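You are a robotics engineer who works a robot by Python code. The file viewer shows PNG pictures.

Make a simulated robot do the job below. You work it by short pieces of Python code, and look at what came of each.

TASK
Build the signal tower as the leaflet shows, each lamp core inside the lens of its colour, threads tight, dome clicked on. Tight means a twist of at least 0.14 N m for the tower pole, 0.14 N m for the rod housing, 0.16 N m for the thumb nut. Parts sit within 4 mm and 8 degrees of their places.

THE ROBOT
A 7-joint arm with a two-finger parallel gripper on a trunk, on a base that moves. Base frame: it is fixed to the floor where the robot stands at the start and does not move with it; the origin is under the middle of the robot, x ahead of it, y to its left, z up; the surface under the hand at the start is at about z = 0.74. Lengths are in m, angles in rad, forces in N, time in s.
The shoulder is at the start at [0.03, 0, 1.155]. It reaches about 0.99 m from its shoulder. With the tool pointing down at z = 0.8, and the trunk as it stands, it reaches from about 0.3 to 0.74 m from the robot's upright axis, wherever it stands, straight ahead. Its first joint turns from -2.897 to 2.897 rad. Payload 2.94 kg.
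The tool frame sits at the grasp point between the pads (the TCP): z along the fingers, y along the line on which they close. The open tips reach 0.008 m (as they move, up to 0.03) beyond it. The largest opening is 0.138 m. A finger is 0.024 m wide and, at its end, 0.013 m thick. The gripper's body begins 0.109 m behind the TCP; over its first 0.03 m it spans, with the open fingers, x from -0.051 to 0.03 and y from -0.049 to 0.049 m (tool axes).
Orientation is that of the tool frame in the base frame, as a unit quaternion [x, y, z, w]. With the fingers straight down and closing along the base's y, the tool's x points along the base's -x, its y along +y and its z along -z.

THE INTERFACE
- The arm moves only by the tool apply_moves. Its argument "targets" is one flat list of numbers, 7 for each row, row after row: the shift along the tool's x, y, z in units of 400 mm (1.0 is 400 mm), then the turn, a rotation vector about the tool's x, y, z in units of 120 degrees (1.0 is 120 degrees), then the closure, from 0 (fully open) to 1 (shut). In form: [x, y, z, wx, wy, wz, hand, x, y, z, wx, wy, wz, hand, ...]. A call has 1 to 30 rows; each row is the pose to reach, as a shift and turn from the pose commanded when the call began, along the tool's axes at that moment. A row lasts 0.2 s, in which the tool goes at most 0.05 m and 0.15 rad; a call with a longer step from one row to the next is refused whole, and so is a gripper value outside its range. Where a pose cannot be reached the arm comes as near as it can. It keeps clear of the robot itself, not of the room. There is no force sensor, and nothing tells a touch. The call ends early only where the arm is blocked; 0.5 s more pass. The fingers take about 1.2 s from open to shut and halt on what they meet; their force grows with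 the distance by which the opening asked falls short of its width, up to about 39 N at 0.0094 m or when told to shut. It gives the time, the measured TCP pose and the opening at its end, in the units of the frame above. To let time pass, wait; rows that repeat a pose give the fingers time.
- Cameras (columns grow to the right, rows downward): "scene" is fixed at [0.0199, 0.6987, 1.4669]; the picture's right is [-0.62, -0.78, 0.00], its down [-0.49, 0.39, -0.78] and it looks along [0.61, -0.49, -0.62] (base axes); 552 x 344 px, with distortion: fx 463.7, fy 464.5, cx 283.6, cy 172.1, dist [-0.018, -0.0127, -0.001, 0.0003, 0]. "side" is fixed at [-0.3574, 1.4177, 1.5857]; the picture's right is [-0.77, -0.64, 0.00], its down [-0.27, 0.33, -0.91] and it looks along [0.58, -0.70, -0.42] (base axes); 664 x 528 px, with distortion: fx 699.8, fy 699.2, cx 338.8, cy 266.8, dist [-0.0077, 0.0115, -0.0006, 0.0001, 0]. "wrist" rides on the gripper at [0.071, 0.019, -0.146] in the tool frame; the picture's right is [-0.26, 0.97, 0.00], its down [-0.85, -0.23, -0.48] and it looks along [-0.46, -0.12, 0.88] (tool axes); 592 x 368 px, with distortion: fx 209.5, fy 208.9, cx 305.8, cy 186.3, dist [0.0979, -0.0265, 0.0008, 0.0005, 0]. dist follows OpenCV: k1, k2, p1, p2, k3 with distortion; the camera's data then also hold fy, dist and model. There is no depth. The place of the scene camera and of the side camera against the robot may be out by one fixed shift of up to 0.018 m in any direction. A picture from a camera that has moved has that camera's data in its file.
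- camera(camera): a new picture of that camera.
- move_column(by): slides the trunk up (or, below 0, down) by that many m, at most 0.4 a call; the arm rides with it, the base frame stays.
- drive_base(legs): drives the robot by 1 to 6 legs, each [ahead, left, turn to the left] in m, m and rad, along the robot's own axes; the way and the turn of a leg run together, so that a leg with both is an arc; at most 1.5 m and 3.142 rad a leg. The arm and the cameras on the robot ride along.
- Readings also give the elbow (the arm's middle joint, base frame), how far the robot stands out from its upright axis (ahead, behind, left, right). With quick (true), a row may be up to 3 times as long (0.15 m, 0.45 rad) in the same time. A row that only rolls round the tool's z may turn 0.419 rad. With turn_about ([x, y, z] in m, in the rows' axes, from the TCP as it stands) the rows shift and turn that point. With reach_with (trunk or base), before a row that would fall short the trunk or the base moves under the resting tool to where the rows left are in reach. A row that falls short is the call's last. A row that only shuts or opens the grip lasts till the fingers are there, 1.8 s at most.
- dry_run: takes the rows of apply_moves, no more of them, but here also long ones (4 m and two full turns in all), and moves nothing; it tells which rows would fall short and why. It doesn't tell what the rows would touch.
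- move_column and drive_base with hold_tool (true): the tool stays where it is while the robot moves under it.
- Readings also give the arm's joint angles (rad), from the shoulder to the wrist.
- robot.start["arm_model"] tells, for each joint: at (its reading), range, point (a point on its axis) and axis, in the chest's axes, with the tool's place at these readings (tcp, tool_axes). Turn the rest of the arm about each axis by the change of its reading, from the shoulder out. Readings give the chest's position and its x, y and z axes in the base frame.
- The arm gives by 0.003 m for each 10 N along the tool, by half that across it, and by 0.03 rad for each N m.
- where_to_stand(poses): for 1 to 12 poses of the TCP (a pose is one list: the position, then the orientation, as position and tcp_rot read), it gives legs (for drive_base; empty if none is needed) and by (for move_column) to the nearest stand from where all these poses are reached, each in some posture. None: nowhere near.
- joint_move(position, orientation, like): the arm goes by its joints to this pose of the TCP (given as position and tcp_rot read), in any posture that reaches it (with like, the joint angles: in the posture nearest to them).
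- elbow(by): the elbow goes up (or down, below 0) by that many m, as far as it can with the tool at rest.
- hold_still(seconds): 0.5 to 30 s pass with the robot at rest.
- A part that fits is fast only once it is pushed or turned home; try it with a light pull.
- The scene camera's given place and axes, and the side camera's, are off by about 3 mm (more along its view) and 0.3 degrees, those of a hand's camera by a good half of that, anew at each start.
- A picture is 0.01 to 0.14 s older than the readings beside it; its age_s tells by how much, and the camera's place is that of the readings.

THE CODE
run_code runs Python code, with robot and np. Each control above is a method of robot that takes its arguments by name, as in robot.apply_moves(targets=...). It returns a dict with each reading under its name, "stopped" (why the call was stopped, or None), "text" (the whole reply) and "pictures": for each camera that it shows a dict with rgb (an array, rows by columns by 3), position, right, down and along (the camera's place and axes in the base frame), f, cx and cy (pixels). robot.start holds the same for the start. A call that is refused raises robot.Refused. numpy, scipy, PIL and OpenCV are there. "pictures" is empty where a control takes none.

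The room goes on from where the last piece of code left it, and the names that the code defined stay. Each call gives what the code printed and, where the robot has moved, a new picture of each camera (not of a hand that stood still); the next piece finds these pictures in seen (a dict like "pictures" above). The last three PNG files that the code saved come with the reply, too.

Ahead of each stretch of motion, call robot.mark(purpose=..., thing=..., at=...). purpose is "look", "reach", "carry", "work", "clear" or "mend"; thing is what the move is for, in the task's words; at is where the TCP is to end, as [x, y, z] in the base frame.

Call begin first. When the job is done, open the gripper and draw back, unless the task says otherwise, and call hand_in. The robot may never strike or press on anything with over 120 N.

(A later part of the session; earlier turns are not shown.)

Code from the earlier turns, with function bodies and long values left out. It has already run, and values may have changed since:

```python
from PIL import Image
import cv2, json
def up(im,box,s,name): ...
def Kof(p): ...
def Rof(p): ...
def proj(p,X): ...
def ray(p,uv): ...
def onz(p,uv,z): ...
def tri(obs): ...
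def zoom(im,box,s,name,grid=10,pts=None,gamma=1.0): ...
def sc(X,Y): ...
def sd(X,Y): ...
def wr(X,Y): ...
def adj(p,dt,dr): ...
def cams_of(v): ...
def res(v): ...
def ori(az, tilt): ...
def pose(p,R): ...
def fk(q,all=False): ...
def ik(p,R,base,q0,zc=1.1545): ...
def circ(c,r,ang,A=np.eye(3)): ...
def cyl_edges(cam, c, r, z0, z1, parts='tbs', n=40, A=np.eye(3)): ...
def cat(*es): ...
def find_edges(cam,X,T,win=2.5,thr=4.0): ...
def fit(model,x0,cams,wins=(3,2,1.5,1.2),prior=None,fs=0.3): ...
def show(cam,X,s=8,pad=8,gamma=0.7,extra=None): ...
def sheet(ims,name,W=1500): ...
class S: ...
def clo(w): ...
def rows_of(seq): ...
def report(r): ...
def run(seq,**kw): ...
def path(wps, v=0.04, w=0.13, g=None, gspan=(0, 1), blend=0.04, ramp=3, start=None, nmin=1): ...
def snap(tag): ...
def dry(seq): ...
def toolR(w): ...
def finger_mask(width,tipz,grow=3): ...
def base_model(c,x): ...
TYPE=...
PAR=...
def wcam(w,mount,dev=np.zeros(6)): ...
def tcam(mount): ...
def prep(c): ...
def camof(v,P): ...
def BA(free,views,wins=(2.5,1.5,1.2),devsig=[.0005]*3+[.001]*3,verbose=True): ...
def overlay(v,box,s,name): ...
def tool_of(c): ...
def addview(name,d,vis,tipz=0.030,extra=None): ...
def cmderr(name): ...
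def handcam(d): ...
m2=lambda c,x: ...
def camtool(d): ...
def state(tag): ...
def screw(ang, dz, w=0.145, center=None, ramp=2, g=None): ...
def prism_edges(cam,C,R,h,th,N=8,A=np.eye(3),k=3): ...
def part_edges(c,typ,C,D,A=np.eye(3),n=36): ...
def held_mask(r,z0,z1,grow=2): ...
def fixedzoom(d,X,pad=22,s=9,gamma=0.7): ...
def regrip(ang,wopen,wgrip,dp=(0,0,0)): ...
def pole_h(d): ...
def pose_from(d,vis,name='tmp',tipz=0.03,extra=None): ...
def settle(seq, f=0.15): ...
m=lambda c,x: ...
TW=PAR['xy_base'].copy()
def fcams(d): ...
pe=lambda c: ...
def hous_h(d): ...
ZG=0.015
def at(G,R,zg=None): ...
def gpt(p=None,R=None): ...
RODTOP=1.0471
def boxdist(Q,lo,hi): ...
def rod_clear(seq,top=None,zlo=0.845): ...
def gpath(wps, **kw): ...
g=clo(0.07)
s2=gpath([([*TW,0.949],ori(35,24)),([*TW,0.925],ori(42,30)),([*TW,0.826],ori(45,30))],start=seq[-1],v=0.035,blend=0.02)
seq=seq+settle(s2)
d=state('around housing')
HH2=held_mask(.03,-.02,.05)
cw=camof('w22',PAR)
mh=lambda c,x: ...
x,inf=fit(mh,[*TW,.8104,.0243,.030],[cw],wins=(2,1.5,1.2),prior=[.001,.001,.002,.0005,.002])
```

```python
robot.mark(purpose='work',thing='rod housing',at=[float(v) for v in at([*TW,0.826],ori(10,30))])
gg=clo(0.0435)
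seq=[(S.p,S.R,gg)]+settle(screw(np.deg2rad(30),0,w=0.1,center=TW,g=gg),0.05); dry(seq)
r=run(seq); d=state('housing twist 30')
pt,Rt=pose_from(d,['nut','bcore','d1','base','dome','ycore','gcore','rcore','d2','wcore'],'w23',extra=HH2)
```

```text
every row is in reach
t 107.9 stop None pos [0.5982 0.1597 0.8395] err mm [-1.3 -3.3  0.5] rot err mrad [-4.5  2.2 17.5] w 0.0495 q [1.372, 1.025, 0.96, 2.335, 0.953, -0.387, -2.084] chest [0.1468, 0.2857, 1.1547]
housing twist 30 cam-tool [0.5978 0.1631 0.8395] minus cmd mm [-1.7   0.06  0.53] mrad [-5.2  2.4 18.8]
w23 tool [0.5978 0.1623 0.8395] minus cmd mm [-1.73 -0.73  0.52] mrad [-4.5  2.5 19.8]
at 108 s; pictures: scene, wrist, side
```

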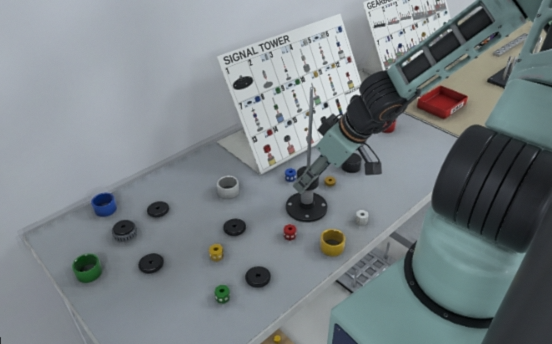

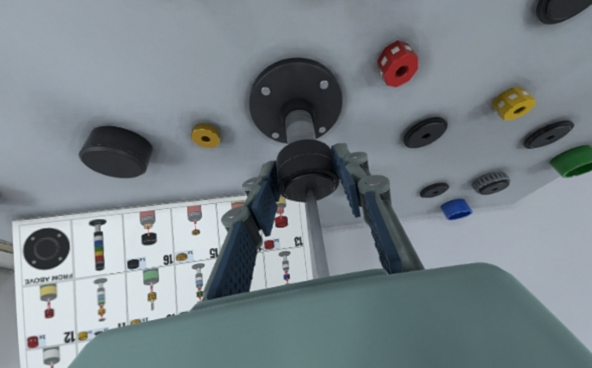

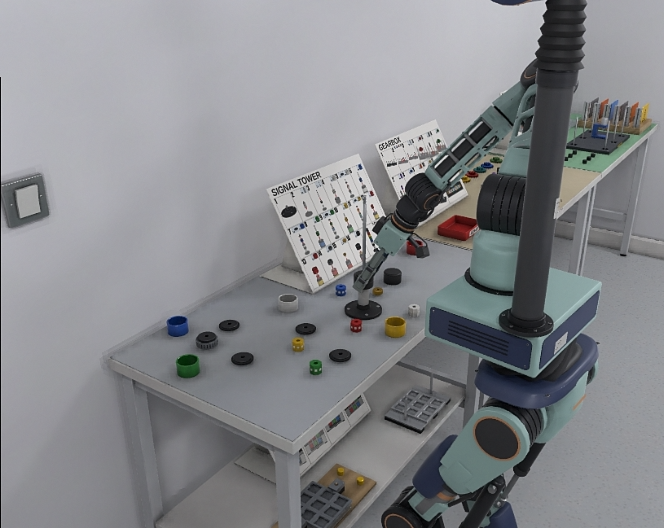

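```python
robot.mark(purpose='clear',thing='rod housing',at=[float(v) for v in S.p+[-0.04,-0.02,0]])
r=run([(S.p,S.R,clo(0.066))]); d=state('housing released'); x=hous_h(d)
TH={}
for k,vs in dict(wcore=['w5','w12','w17'],bcore=['w19','w15','w22','w18'],rcore=['w2','w5','w12','w17'],gcore=['w1','w15','w22','w23'],ycore=['w3','w4','w23','w15']).items():
    cams=[camof(v,PAR) for v in vs]; best=None
    for th0 in np.deg2rad([0,11,22,34]):
        m=lambda c,x: prism_edges(c,[x[0],x[1],PAR['zt'][0]],x[2],x[3],x[4],k=4)
        x,inf=fit(m,[*PAR['xy_'+k],.0141,.023,th0],cams,wins=(2,1.5,1.2),prior=[.0005,.0005,.001,.001,1])
        if best is None or inf['mad']<best[1]: best=(x,inf['mad'])
    x=best[0]; TH[k]=np.rad2deg(x[4])%45; print(k,x[:2]-PAR['xy_'+k],x[2:4],'corner at',round(TH[k],1),round(best[1],2))
```

```text
t 108.7 stop None pos [0.5989 0.1602 0.8396] err mm [-0.6 -2.8  0.6] rot err mrad [-3.8  2.8 -1. ] w 0.0662 q [1.377, 1.035, 0.97, 2.342, 0.941, -0.41, -2.059] chest [0.1467, 0.2854, 1.1547]
housing released cam-tool [0.5984 0.1624 0.8401] minus cmd mm [-1.13 -0.6   1.08] mrad [-5.6  3.5 -2.2]
housing off mm [ 0.7 -0.3] bottom z 0.8102 0.16
wcore [ 0.0001 -0.0001] [0.0138 0.0231] corner at 24.1 0.16
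bcore [ 0.0003 -0.0001] [0.0138 0.023 ] corner at 43.5 0.12
rcore [0.0003 0.0001] [0.0139 0.0228] corner at 8.1 0.21
gcore [0.0002 0.0005] [0.0139 0.0226] corner at 22.1 0.08
ycore [ 0.0002 -0.0002] [0.0138 0.0231] corner at 18.9 0.11
at 109 s; pictures: scene, wrist, side
```

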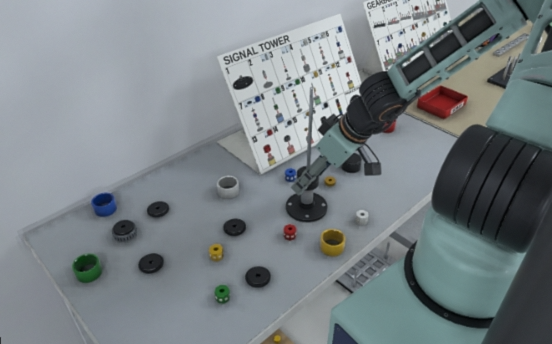

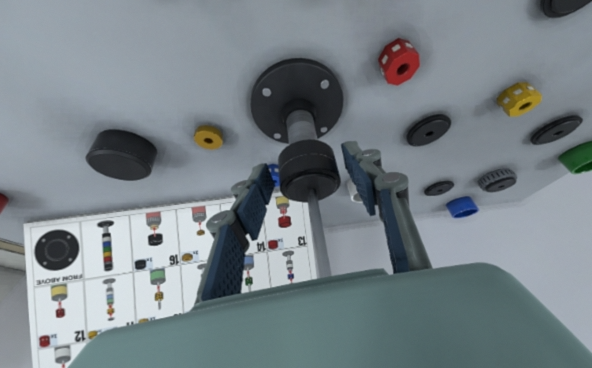

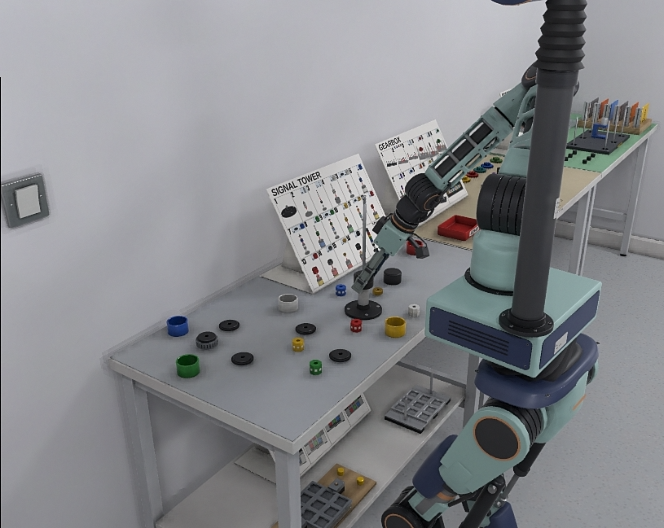

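```python
t=tcam(PAR['mount'])
for wd,uvs in {0.027:[(287.7,157.2),(317.6,148.8)],0.0416:[(279.3,158.7),(326.3,146.2)],0.07:[(263.5,163.6),(343.0,143.2)],0.008:[(297.3,154.5),(308,151.7)]}.items():
    dd=ray(t,uvs); s_=(0.012-t['position'][0])/dd[:,0]; print(wd,(t['position']+dd*s_[:,None]).round(4).tolist())
cams=[camof(v,PAR) for v in('w22',)]
for c in cams: c['mask']=None
m=lambda c,x: cat(cyl_edges(c,[x[0],x[1],0],.0249,x[2],x[3],'bsn',50),cyl_edges(c,[x[0],x[1],0],x[5],0,x[4],'t',40))
x,inf=fit(m,[*TW,.8108,.8405,.8435,.021],cams,wins=(1.5,1.2),prior=[.0002,.0002,.002,.002,.002,.001]);print(x,inf['mad'],inf['sd'])
ims=[show(c,m(c,x)[0],11,6,0.5) for c in cams]
c=camof('w5',PAR); ims.append(show(c,part_edges(c,'disc',[*PAR['xy_d1'],PAR['zt'][0]],PAR['disc'])[0],11,6,0.5))
c=camof('w2',PAR); ims.append(show(c,part_edges(c,'disc',[*PAR['xy_d2'],PAR['zt'][0]],PAR['disc'])[0],11,6,0.5))
c=camof('w19',PAR); ims.append(show(c,cyl_edges(c,[*PAR['xy_buz'],PAR['zt'][0]],.025,0.003,.02,'fbs')[0],9,6,0.5))
sheet(ims,'a.png',1600)
```

```text
0.027 [[0.012, -0.0133, 0.0288], [0.012, 0.0138, 0.0306]]
0.0416 [[0.012, -0.0212, 0.0305], [0.012, 0.0216, 0.0315]]
0.07 [[0.012, -0.0357, 0.0281], [0.012, 0.0356, 0.0279]]
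0.008 [[0.012, -0.0045, 0.0294], [0.012, 0.0052, 0.0295]]
[0.6071 0.1651 0.8112 0.8403 0.8424 0.0212] 0.11105416112470647 [0.0002 0.0002 0.0003 0.0003 0.0002 0.0001]
at 109 s; pictures: a.png
```

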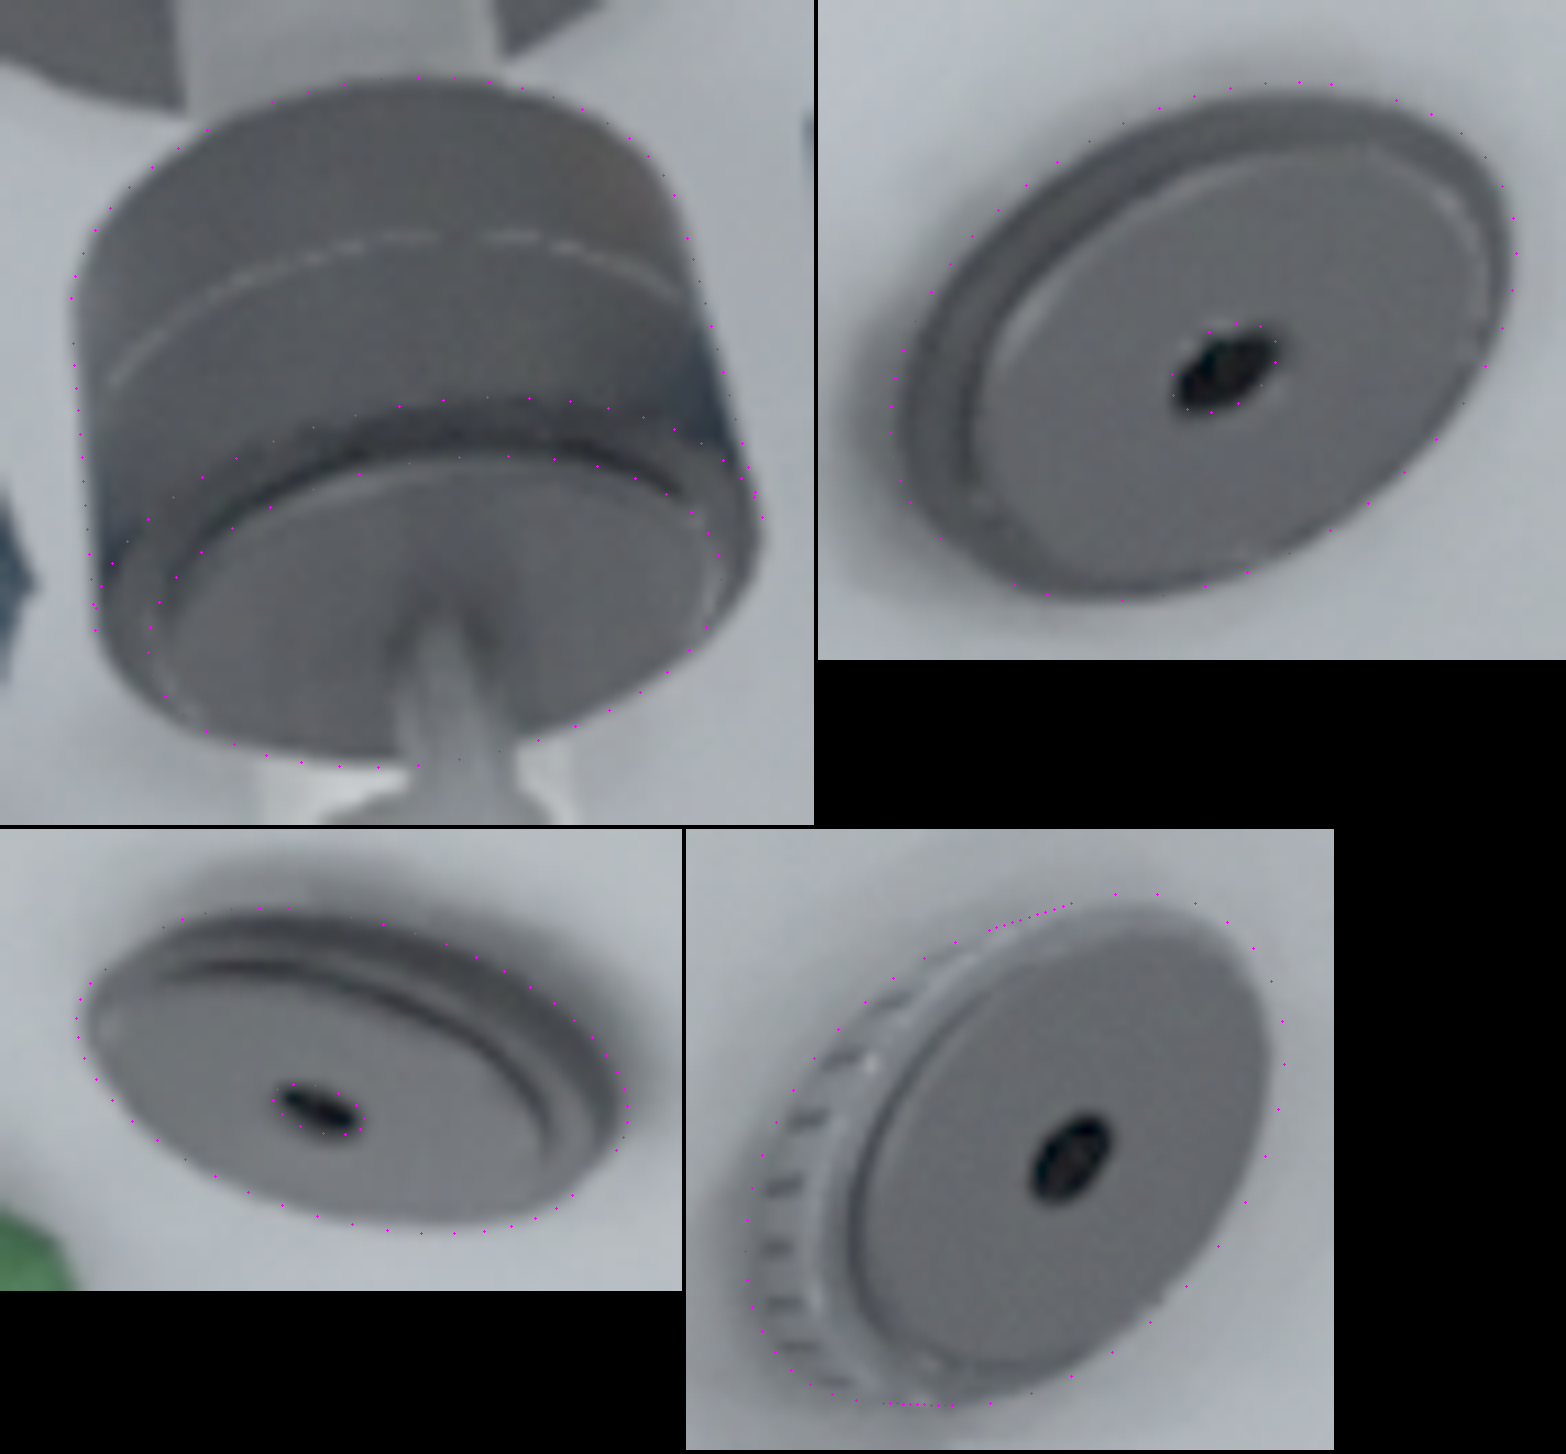

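```python
ZT=float(PAR['zt'][0]); RODTOP=0.8106+0.2367
def fl(v): return [float(a) for a in v]
k='wcore'; xy=PAR['xy_'+k]; R=ori(46.6,30); G=np.r_[xy,ZT+0.0235]
robot.mark(purpose='reach',thing='white lamp core',at=fl(at(G,R)))
G0=gpt(); u=np.array([np.cos(np.deg2rad(15)),np.sin(np.deg2rad(15)),0])
seq=settle(gpath([(G0-0.055*u,ori(22,30)),(G+[0.002,0.002,0.045],R),(G,R)],v=0.03,g=clo(0.046),gspan=(0.35,0.8),blend=0.02))
print(len(seq),rod_clear(seq)); dry(seq)
r=run(seq); d=state('at white core')
```

```text
10 [0.0228 0.1252 0.029 ]
every row is in reach
t 111.1 stop None pos [0.4897 0.089  0.7736] err mm [-1.6 -4.7 -0.5] rot err mrad [-0.3  3.9 -0.1] w 0.0464 q [1.316, 0.951, 0.419, 2.164, 0.642, 0.274, -2.491] chest [0.1467, 0.2854, 1.1541]
at white core cam-tool [0.4896 0.091  0.7744] minus cmd mm [-1.68 -2.65  0.29] mrad [-1.9  1.  -0.4]
at 111 s; pictures: scene, wrist, side
```

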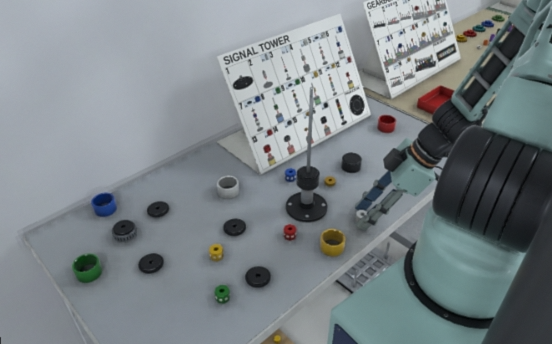

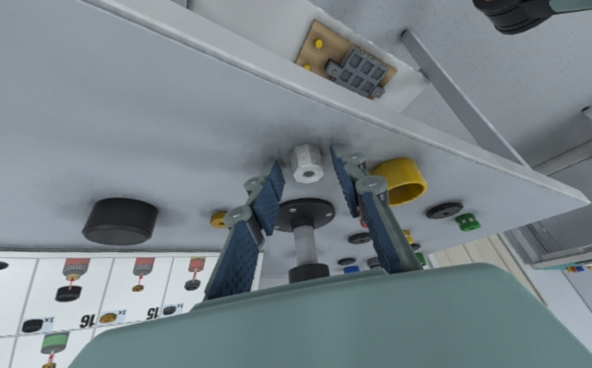

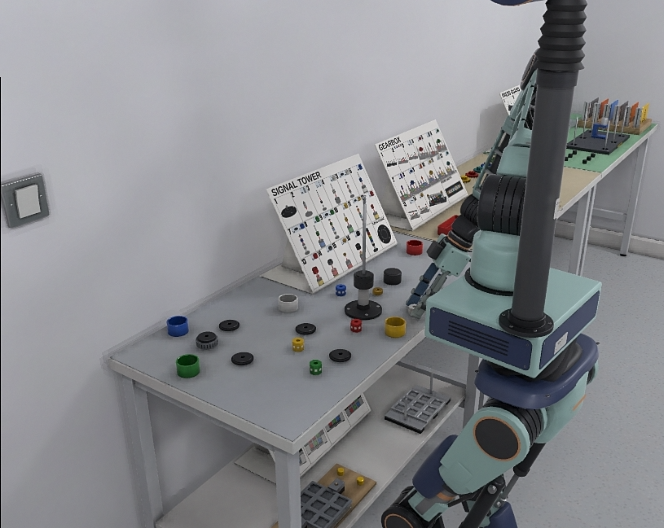

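```python
ON=[k for k in TYPE if k not in('poletip','rodbase')]
S.top=0.8435; S.n=30
def cylmask(c,C,r,z0,z1,grow=2,A=np.eye(3)):
    m=np.zeros(c['rgb'].shape[:2],np.uint8); a=np.linspace(0,6.3,30)
    X=np.vstack([np.c_[r*np.cos(a),r*np.sin(a),z+0*a] for z in(z0,z1)])@A.T+np.array(C)
    Xc=(X-c['position'])@Rof(c).T; ok=(Xc[:,2]>0.02)&(np.hypot(Xc[:,0],Xc[:,1])/np.maximum(Xc[:,2],1e-6)<1.9)
    if ok.sum()>3: cv2.fillConvexPoly(m,cv2.convexHull(proj(c,X[ok]).round().astype(np.int32)),1)
    return cv2.dilate(m,np.ones((2*grow+1,2*grow+1),np.uint8))>0
def locate(d,held=None,skip=()):
    S.n+=1; name='w%d'%S.n; c=wcam(d['wrist'],PAR['mount']); p,R=tool_of(c)
    ex=cylmask(c,[*TW,0],.0145,0.761,0.812)|cylmask(c,[*TW,0],.026,0.81,S.top)
    for z in np.arange(S.top,RODTOP,0.02): ex|=cylmask(c,[*TW,0],.005,z,min(z+0.02,RODTOP))
    if held is not None: ex|=cylmask(c,held[0],held[1]+0.001,0,held[2])
    vis=[]
    for k in ON:
        if k in skip: continue
        X=np.r_[PAR['xy_'+k],ZT+0.012]; Xc=Rof(c)@(X-c['position'])
        if Xc[2]>0.03 and np.hypot(*Xc[:2])/Xc[2]<1.6 and np.linalg.norm(Xc)<0.62:
            u,v=proj(c,X)[0]
            if 5<u<587 and 5<v<330: vis.append(k)
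    addview(name,d,vis,0.03,ex); BA([name],[name],wins=(3,2,1.3),devsig=[.001]*3+[.002]*3,verbose=False)
    pt,Rt=cmderr(name); S.v=name; S.pt,S.Rt=pt,Rt; return camof(name,PAR)
def heading(R):
    y=R.apply([0,1,0]); l=np.r_[y[:2],0]/np.linalg.norm(y[:2]); return np.array([[l[1],-l[0],0],l,[0,0,1]])
def part_fit(c,k,xy,z,prior=(.003,.003,.0001),mask=None,wins=(3,2,1.3)):
    c=dict(c); c['mask']=mask
    m=lambda c,x: part_edges(c,TYPE[k],x,PAR[TYPE[k]])
    x,inf=fit(m,[*xy,z],[c],wins=wins,prior=prior); return x,inf,show(c,m(c,x)[0],8,14,0.6)
c=locate(d)
x,inf,im=part_fit(c,'wcore',PAR['xy_wcore'],ZT,mask=finger_mask(.046,.03,1)); print(x[:2]-PAR['xy_wcore'],inf['mad'])
print('part - G (fwd,left,up) mm',np.round(heading(S.Rt)@(x-gpt(S.pt,S.Rt))*1e3,1)); im.save('b.png'); overlay(S.v,(60,100,500,300),3.3,'a.png')
```

```text
w31 tool [0.4895 0.0903 0.774 ] minus cmd mm [-1.74 -3.4  -0.09] mrad [-1.5  2.4 -1. ]
[-0.      0.0004] 0.2022545119239813
part - G (fwd,left,up) mm [  4.    1.4 -23.4]
at 111 s; pictures: b.png, a.png
```

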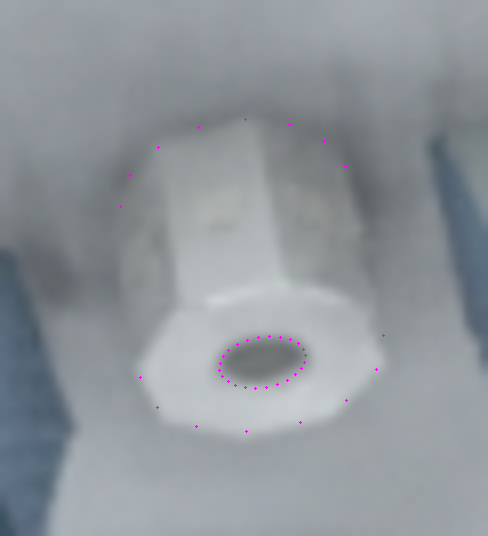

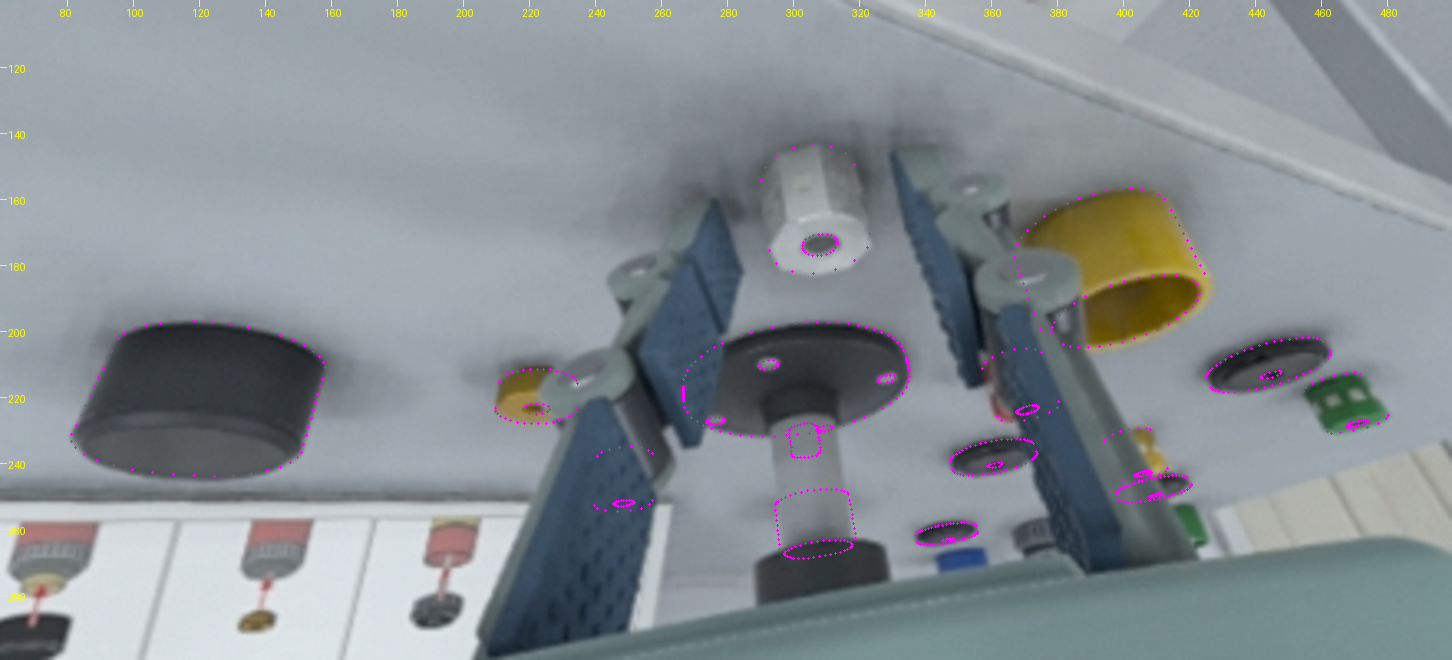

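```python
def grip_at(x,zoff,wpre,wgrip):
    dG=np.r_[x[:2],x[2]+zoff]-gpt(S.pt,S.Rt); p=S.p+dG
    seq=[(S.p+0.7*dG,S.R,(S.g+clo(wpre))/2),(p,S.R,clo(wpre)),(p,S.R,clo(wgrip))] if np.linalg.norm(dG)>0.0012 else [(S.p,S.R,clo(wgrip))]
    return run(seq)
r=grip_at(x,0.0235,0.036,0.021); d=state('white core gripped')
c=locate(d,held=(np.r_[x[:2],ZT],.014,.023),skip=['wcore'])
x,inf,im=part_fit(c,'wcore',x[:2],ZT,mask=finger_mask(.026,.03,0)); print(x[:2]-PAR['xy_wcore'],inf['mad'])
print('part - G (fwd,left,up) mm',np.round(heading(S.Rt)@(x-gpt(S.pt,S.Rt))*1e3,1)); im.save('b.png')
HELD=S.Rt.inv().apply(x-S.pt); HAX=S.Rt.inv().apply([0,0,1]); print(HELD,HAX)
```

```text
t 112.1 stop None pos [0.4919 0.0938 0.7752] err mm [-1.1 -3.7  1. ] rot err mrad [-0.3  3.9 -0.1] w 0.0261 q [1.314, 0.951, 0.428, 2.175, 0.646, 0.264, -2.487] chest [0.1467, 0.2854, 1.1541]
white core gripped cam-tool [0.4926 0.096  0.7747] minus cmd mm [-0.42 -1.55  0.56] mrad [-1.6  1.6 -2.3]
w32 tool [0.4914 0.095  0.7744] minus cmd mm [-1.61 -2.54  0.21] mrad [-1.6  2.7 -1.4]
[-0.0003  0.0009] 0.17852999633671196
part - G (fwd,left,up) mm [ -0.6   0.1 -23.8]
[0.0123 0.0001 0.0354] [-0.4973  0.0009 -0.8676]
at 112 s; pictures: scene, wrist, side, b.png
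```

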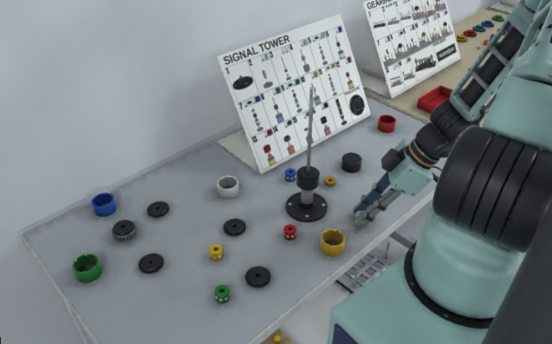

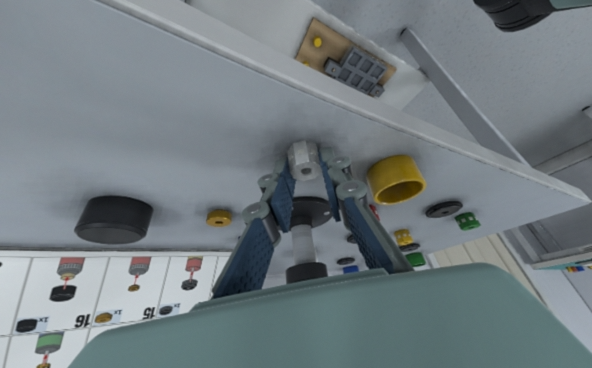

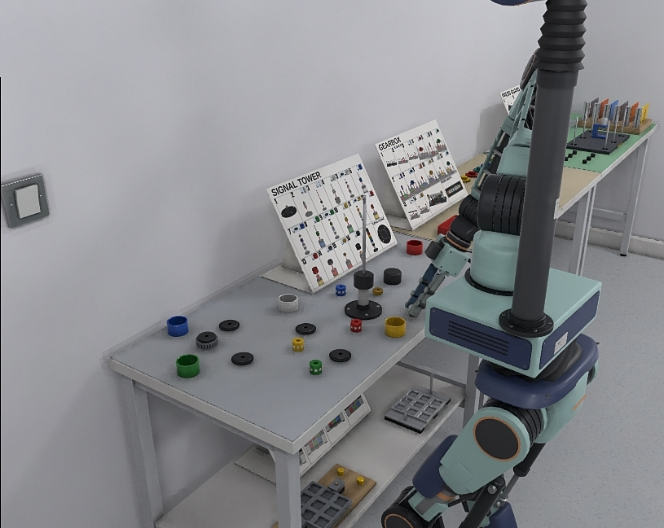

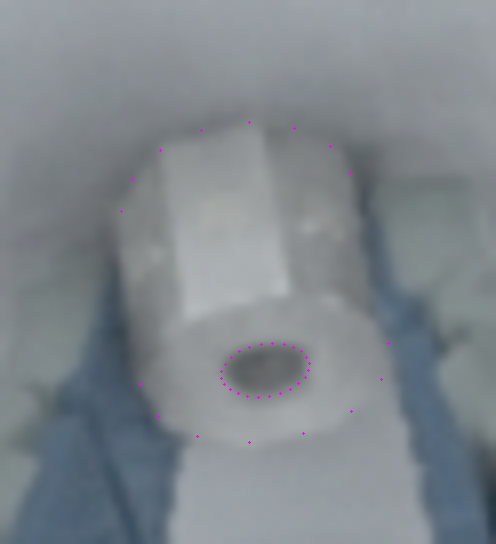

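```python
def hole_fit(c,C,h,r0=0.0046,A=np.eye(3),wins=(2.5,1.5,1.2)):
    c=dict(c); c['mask']=None; C=np.array(C,float)
    m=lambda c,x: cyl_edges(c,C+A@[x[0],x[1],0],x[2],0,h,'t',40,A)
    x,inf=fit(m,[0,0,r0],[c],wins=wins,prior=[.005,.005,.001]); return C+A@[x[0],x[1],0],x[2],inf['mad'],show(c,m(c,x)[0],8,22,0.6)
C,rr,mad,im=hole_fit(c,x,0.023); print(C-x,rr,mad)
HELD=S.Rt.inv().apply(C-S.pt); print(HELD); ON.remove('wcore')
RT=ori(45,30)
def hold_pose(B,R): return np.array(B,float)-R.apply(HELD)
B=np.r_[TW,RODTOP+0.013]; p=hold_pose(B,RT)+[0.001,0.001,0]
robot.mark(purpose='carry',thing='white lamp core',at=fl(hold_pose([*TW,0.843],RT)))
seq=settle(path([(S.p+[0,0,0.05],S.R),(p+[-0.06,-0.045,0.012],RT),(p+[-0.004,-0.004,0.012],RT),(p,RT)],v=0.045,blend=0.03),0.1)
print(len(seq),rod_clear(seq)); dry(seq)
print(np.round([np.r_[np.linalg.norm((q+R.apply(HELD))[:2]-TW),(q+R.apply(HELD))[2]-RODTOP] for q,R,g in seq[-8:]],3))
r=run(seq); d=state('white core over rod')
```

```text
[-0.0004 -0.0002  0.    ] 0.00435622167517988 0.11384256296508428
[0.0126 0.0003 0.0352]
13 [0.1152 0.1731 0.0151]
every row is in reach
[[ 0.098 -0.107]
 [ 0.09  -0.067]
 [ 0.083 -0.026]
 [ 0.072  0.013]
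 [ 0.035  0.025]
 [ 0.007  0.022]
 [ 0.001  0.014]
 [ 0.001  0.013]]
t 115.0 stop None pos [0.6021 0.1574 1.0981] err mm [-1.2 -3.7  1. ] rot err mrad [-1.8 -0.1 -2.1] w 0.0261 q [1.044, 0.176, 0.496, 2.018, 0.543, 0.922, -1.672] chest [0.1467, 0.2854, 1.1541]
white core over rod cam-tool [0.6037 0.1604 1.0976] minus cmd mm [ 0.49 -0.68  0.51] mrad [-4.1  2.6  0.2]
at 115 s; pictures: scene, wrist, side
```

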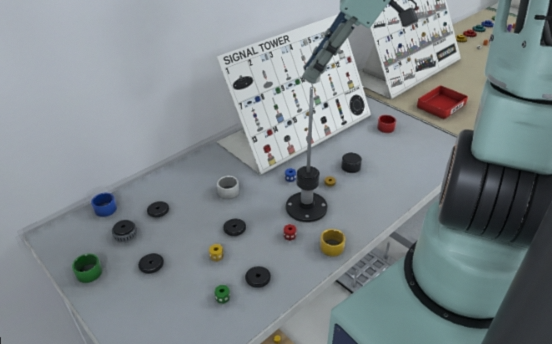

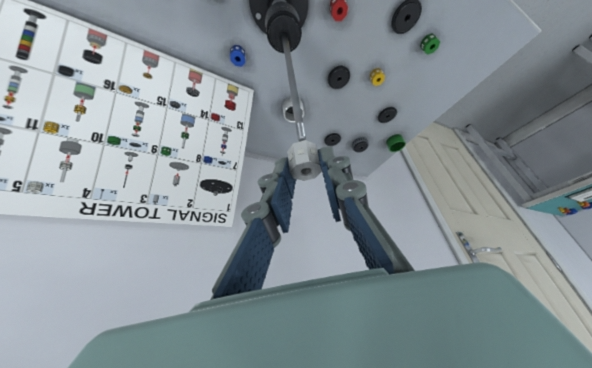

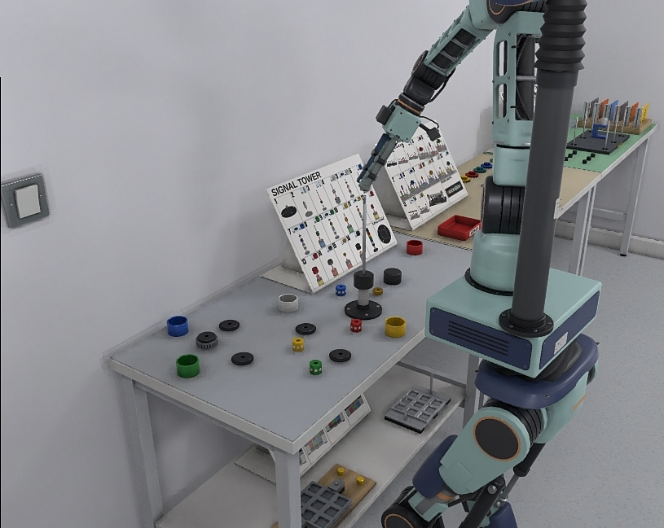

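```python
pt,Rt=camtool(d); c=locate(d,held=(pt+Rt.apply(HELD),.014,.023))
B=S.pt+S.Rt.apply(HELD); print('bottom by grasp',np.round((B-np.r_[TW,RODTOP])*1e3,1))
C,rr,mad,im=hole_fit(c,B,0.023); print('by hole',np.round((C-np.r_[TW,RODTOP])*1e3,1),rr,mad)
c['mask']=None
rodm=lambda c,x: cyl_edges(c,[x[0],x[1],RODTOP],.004,-0.07,-0.003,'s',100)
for cams in ([c],fcams(d)[:1],fcams(d)[1:],[c]+fcams(d)):
    xr,inf=fit(rodm,TW,cams,wins=(1.5,1.2),prior=[.002,.002]); print('rod',np.round(heading(RT)[:2,:2]@(xr-TW)*1e3,2),round(inf['mad'],2))
def tipm(c,x): return np.vstack([cyl_edges(c,[*xr,RODTOP],.004,-0.03,-0.001,'s',20)[0],cyl_edges(c,[*xr,RODTOP],.003,0,0,'t',12)[0]])
sheet([show(k,np.vstack([tipm(k,0),prism_edges(k,C,.014,.023,np.deg2rad(22.5))[0],cyl_edges(k,C,.0045,0,.023,'t',12)[0]]),s,7,0.8) for k,s in zip([c]+fcams(d),(11,16,16))],'a.png',1700)
Image.fromarray(d['wrist']['rgb'][0:235,0:260][::-1,::-1]).resize((1300,1175),Image.LANCZOS).save('b.png')
```

```text
w33 tool [0.6024 0.1597 1.0981] minus cmd mm [-0.88 -1.33  1.01] mrad [-3.2  4.5  0.3]
bottom by grasp [-0.  -0.4 14. ]
by hole [ 0.2 -0.4 14. ] 0.00443338568148832 0.11381301185507174
rod [-0.7   0.53] 0.1
rod [ 0.16 -0.06] 0.15
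rod [0.43 0.01] 0.3
rod [0.24 0.4 ] 0.17
at 115 s; pictures: a.png, b.png
```

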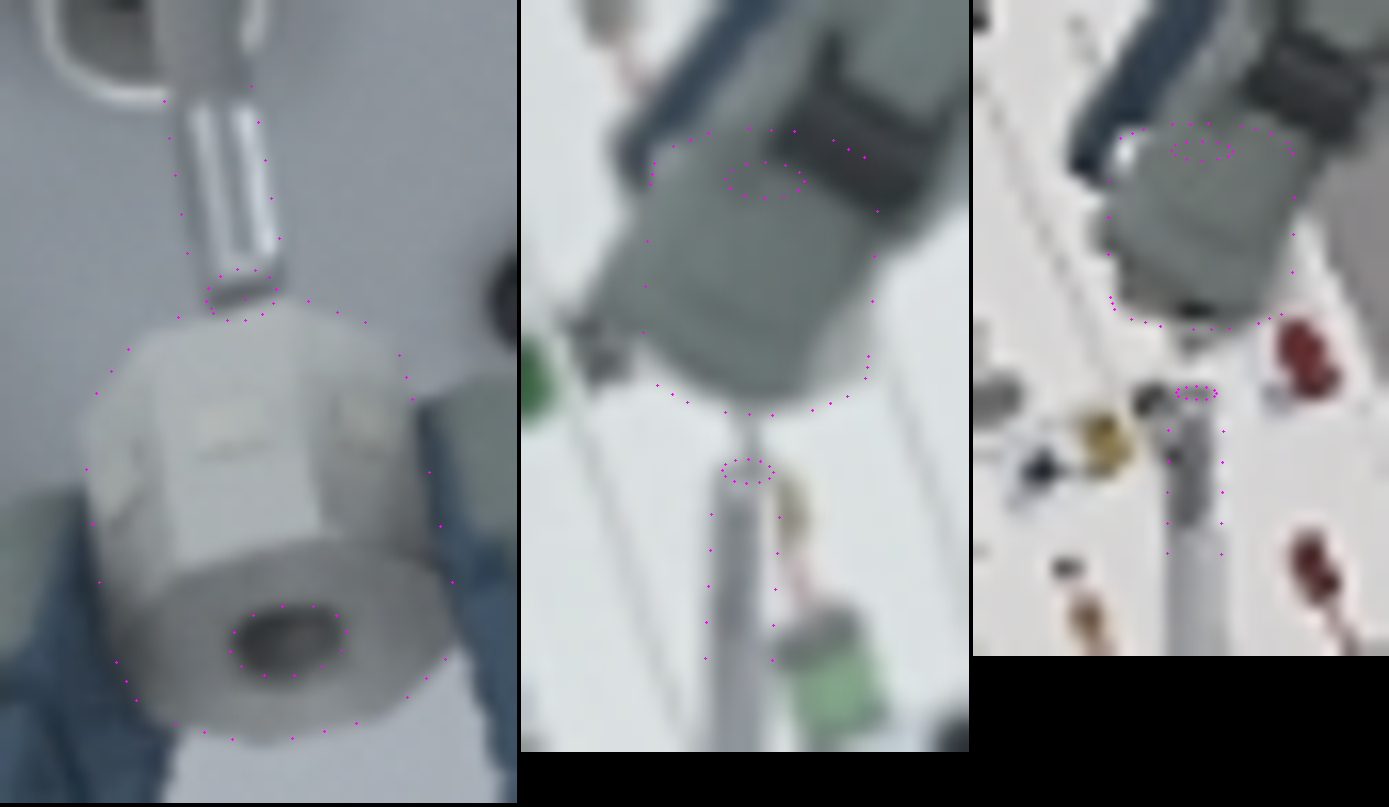

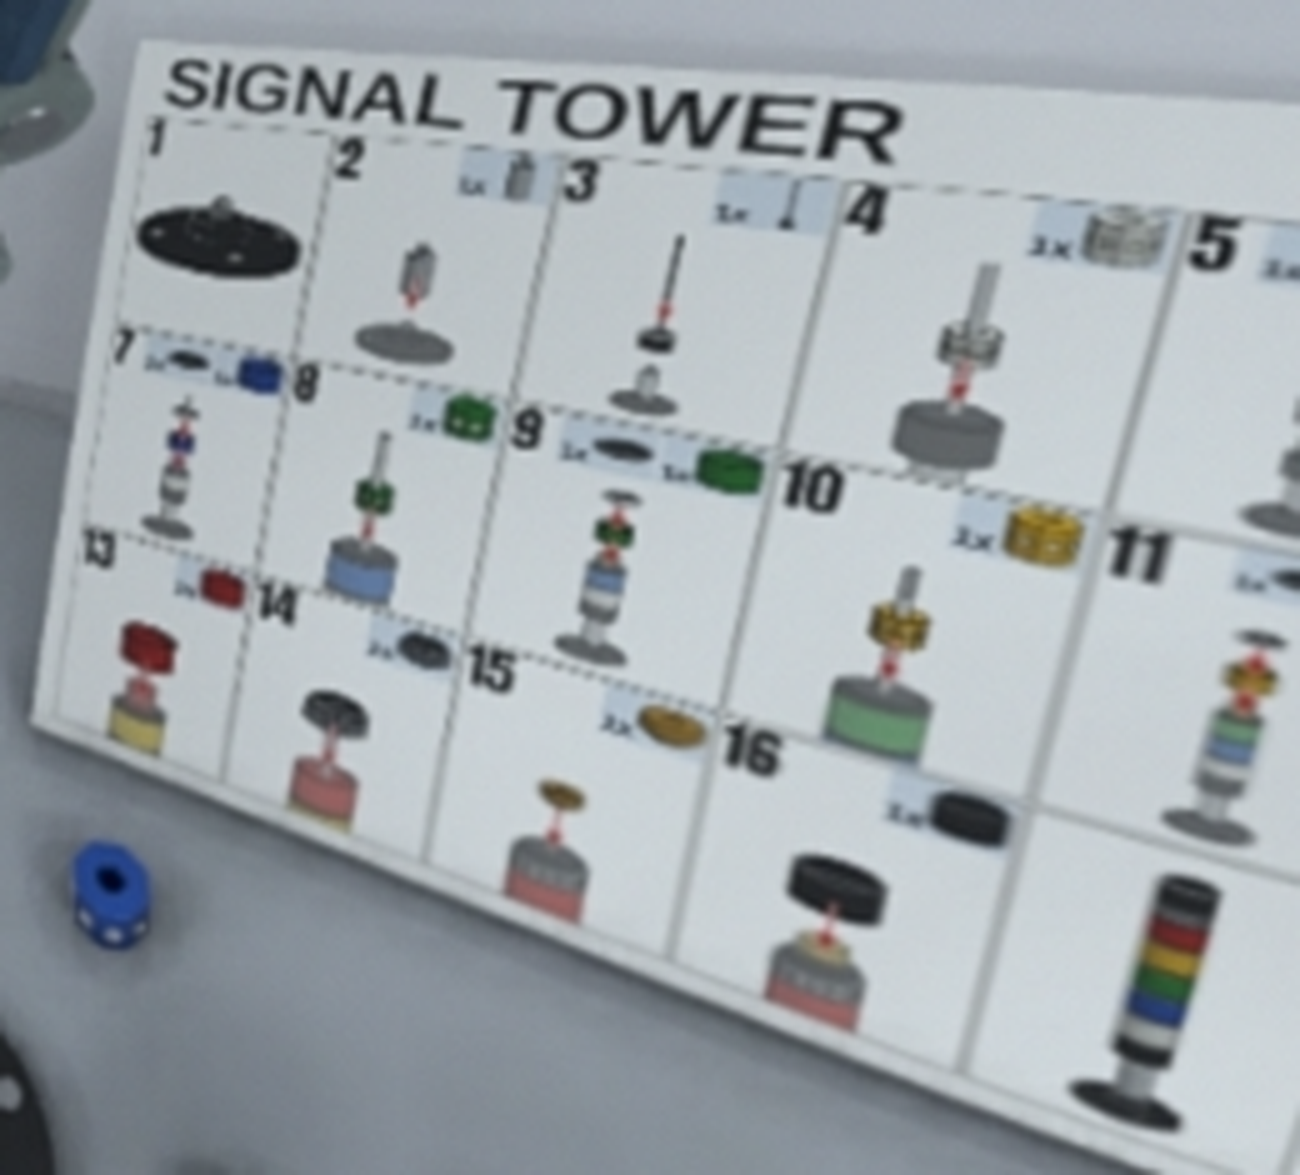

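```python
corr=np.r_[xr-C[:2],0]; print(corr)
p0=S.p.copy()
seq=[(p0+corr+[0,0,-0.005],S.R,S.g),(p0+corr+[0,0,-0.011],S.R,S.g),(p0+corr+[0,0,-0.016],S.R,S.g),(p0+corr+[0,0,-0.020],S.R,S.g),(p0+corr+[0,0,-0.021],S.R,S.g)]
r=run(seq); d=state('white core on tip')
pt,Rt=camtool(d); c=locate(d,held=(pt+Rt.apply(HELD),.014,.023))
B=S.pt+S.Rt.apply(HELD); print('bottom by grasp',np.round((B-np.r_[TW,RODTOP])*1e3,1))
C,rr,mad,im=hole_fit(c,B,0.023); print('by hole',np.round((C-np.r_[TW,RODTOP])*1e3,1),rr,mad); im.save('a.png')
```

```text
[-0.0003  0.0008  0.    ]
t 116.3 stop None pos [0.6025 0.1601 1.0752] err mm [-0.5 -1.8 -0.9] rot err mrad [-0.7  2.4 -1.4] w 0.0261 q [1.035, 0.208, 0.496, 2.051, 0.55, 0.862, -1.696] chest [0.1467, 0.2855, 1.1541]
white core on tip cam-tool [0.6035 0.1618 1.0762] minus cmd mm [ 0.48 -0.08  0.12] mrad [-1.2  2.9 -0.2]
w34 tool [0.602  0.1604 1.0769] minus cmd mm [-0.99 -1.51  0.76] mrad [-1.7  4.2  0.2]
bottom by grasp [-0.4  0.2 -7.3]
by hole [-0.3  0.3 -7.3] 0.004420409364744358 0.11633963180230047
at 116 s; pictures: scene, wrist, side, a.png
```

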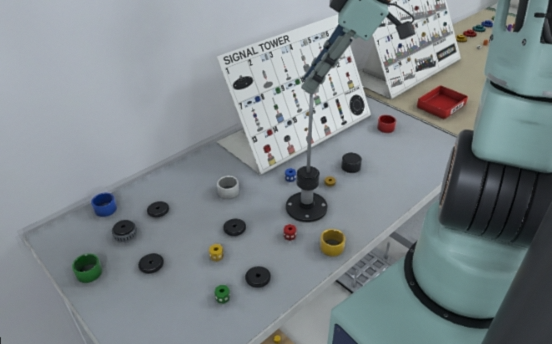

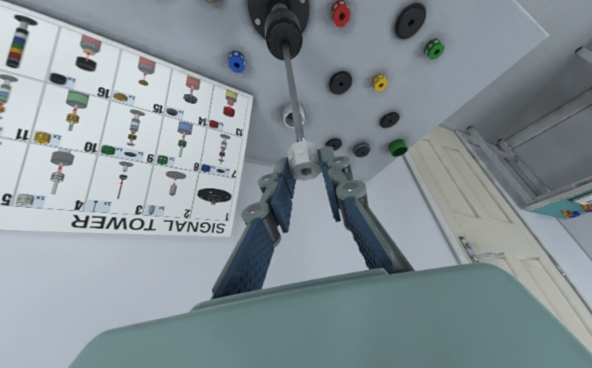

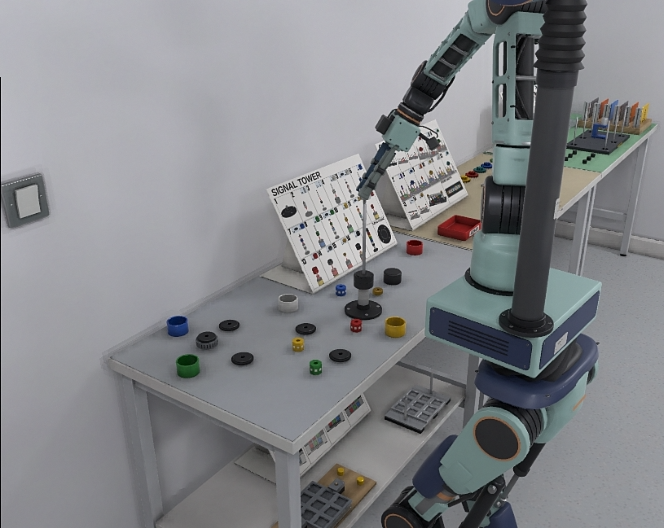

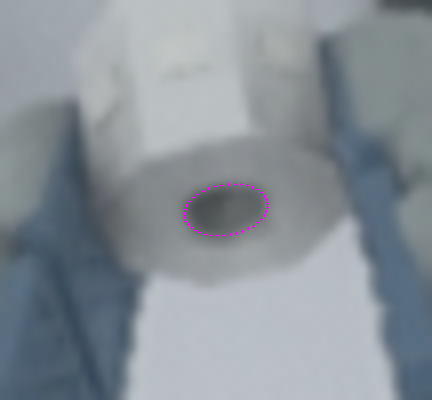

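```python
dz=0.8432-B[2]
seq=settle(path([(S.p+[0.0005,0.0001,dz],S.R)],v=0.02,ramp=4),0.1); print(len(seq),rod_clear(seq))
r=run(seq); d=state('white core down')
pt,Rt=camtool(d); c=locate(d,held=(pt+Rt.apply(HELD),.014,.023))
B=S.pt+S.Rt.apply(HELD); print('bottom by grasp',np.round((B-np.r_[TW,0])*1e3,1))
c['mask']=finger_mask(.026,.03,0)
m=lambda c,x: prism_edges(c,[*TW,x[0]],.0139,.023,x[1],k=4)
xx,inf=fit(m,[B[2],np.deg2rad(22.5)],[c],wins=(2,1.5,1.2)); print(xx,inf['mad']); show(c,m(c,xx)[0],10,25,0.6).save('a.png')
```

```text
14 [0.0108 0.1133 0.006 ]
t 119.3 stop None pos [0.6029 0.1584 0.879 ] err mm [-0.6 -3.6 -0.3] rot err mrad [-1.8 -0.1 -2.1] w 0.0261 q [1.037, 0.688, 0.518, 2.145, 0.597, 0.353, -1.983] chest [0.1467, 0.2854, 1.1541]
white core down cam-tool [0.6024 0.1615 0.8801] minus cmd mm [-1.06 -0.47  0.79] mrad [-1.7  2.1  1.2]
w35 tool [0.6024 0.1593 0.8802] minus cmd mm [-1.1  -2.64  0.9 ] mrad [-0.7  2.   0.7]
bottom by grasp [  0.   -0.7 843.4]
[0.8437 0.4735] 0.24765566291787455
at 119 s; pictures: scene, wrist, side, a.png
```

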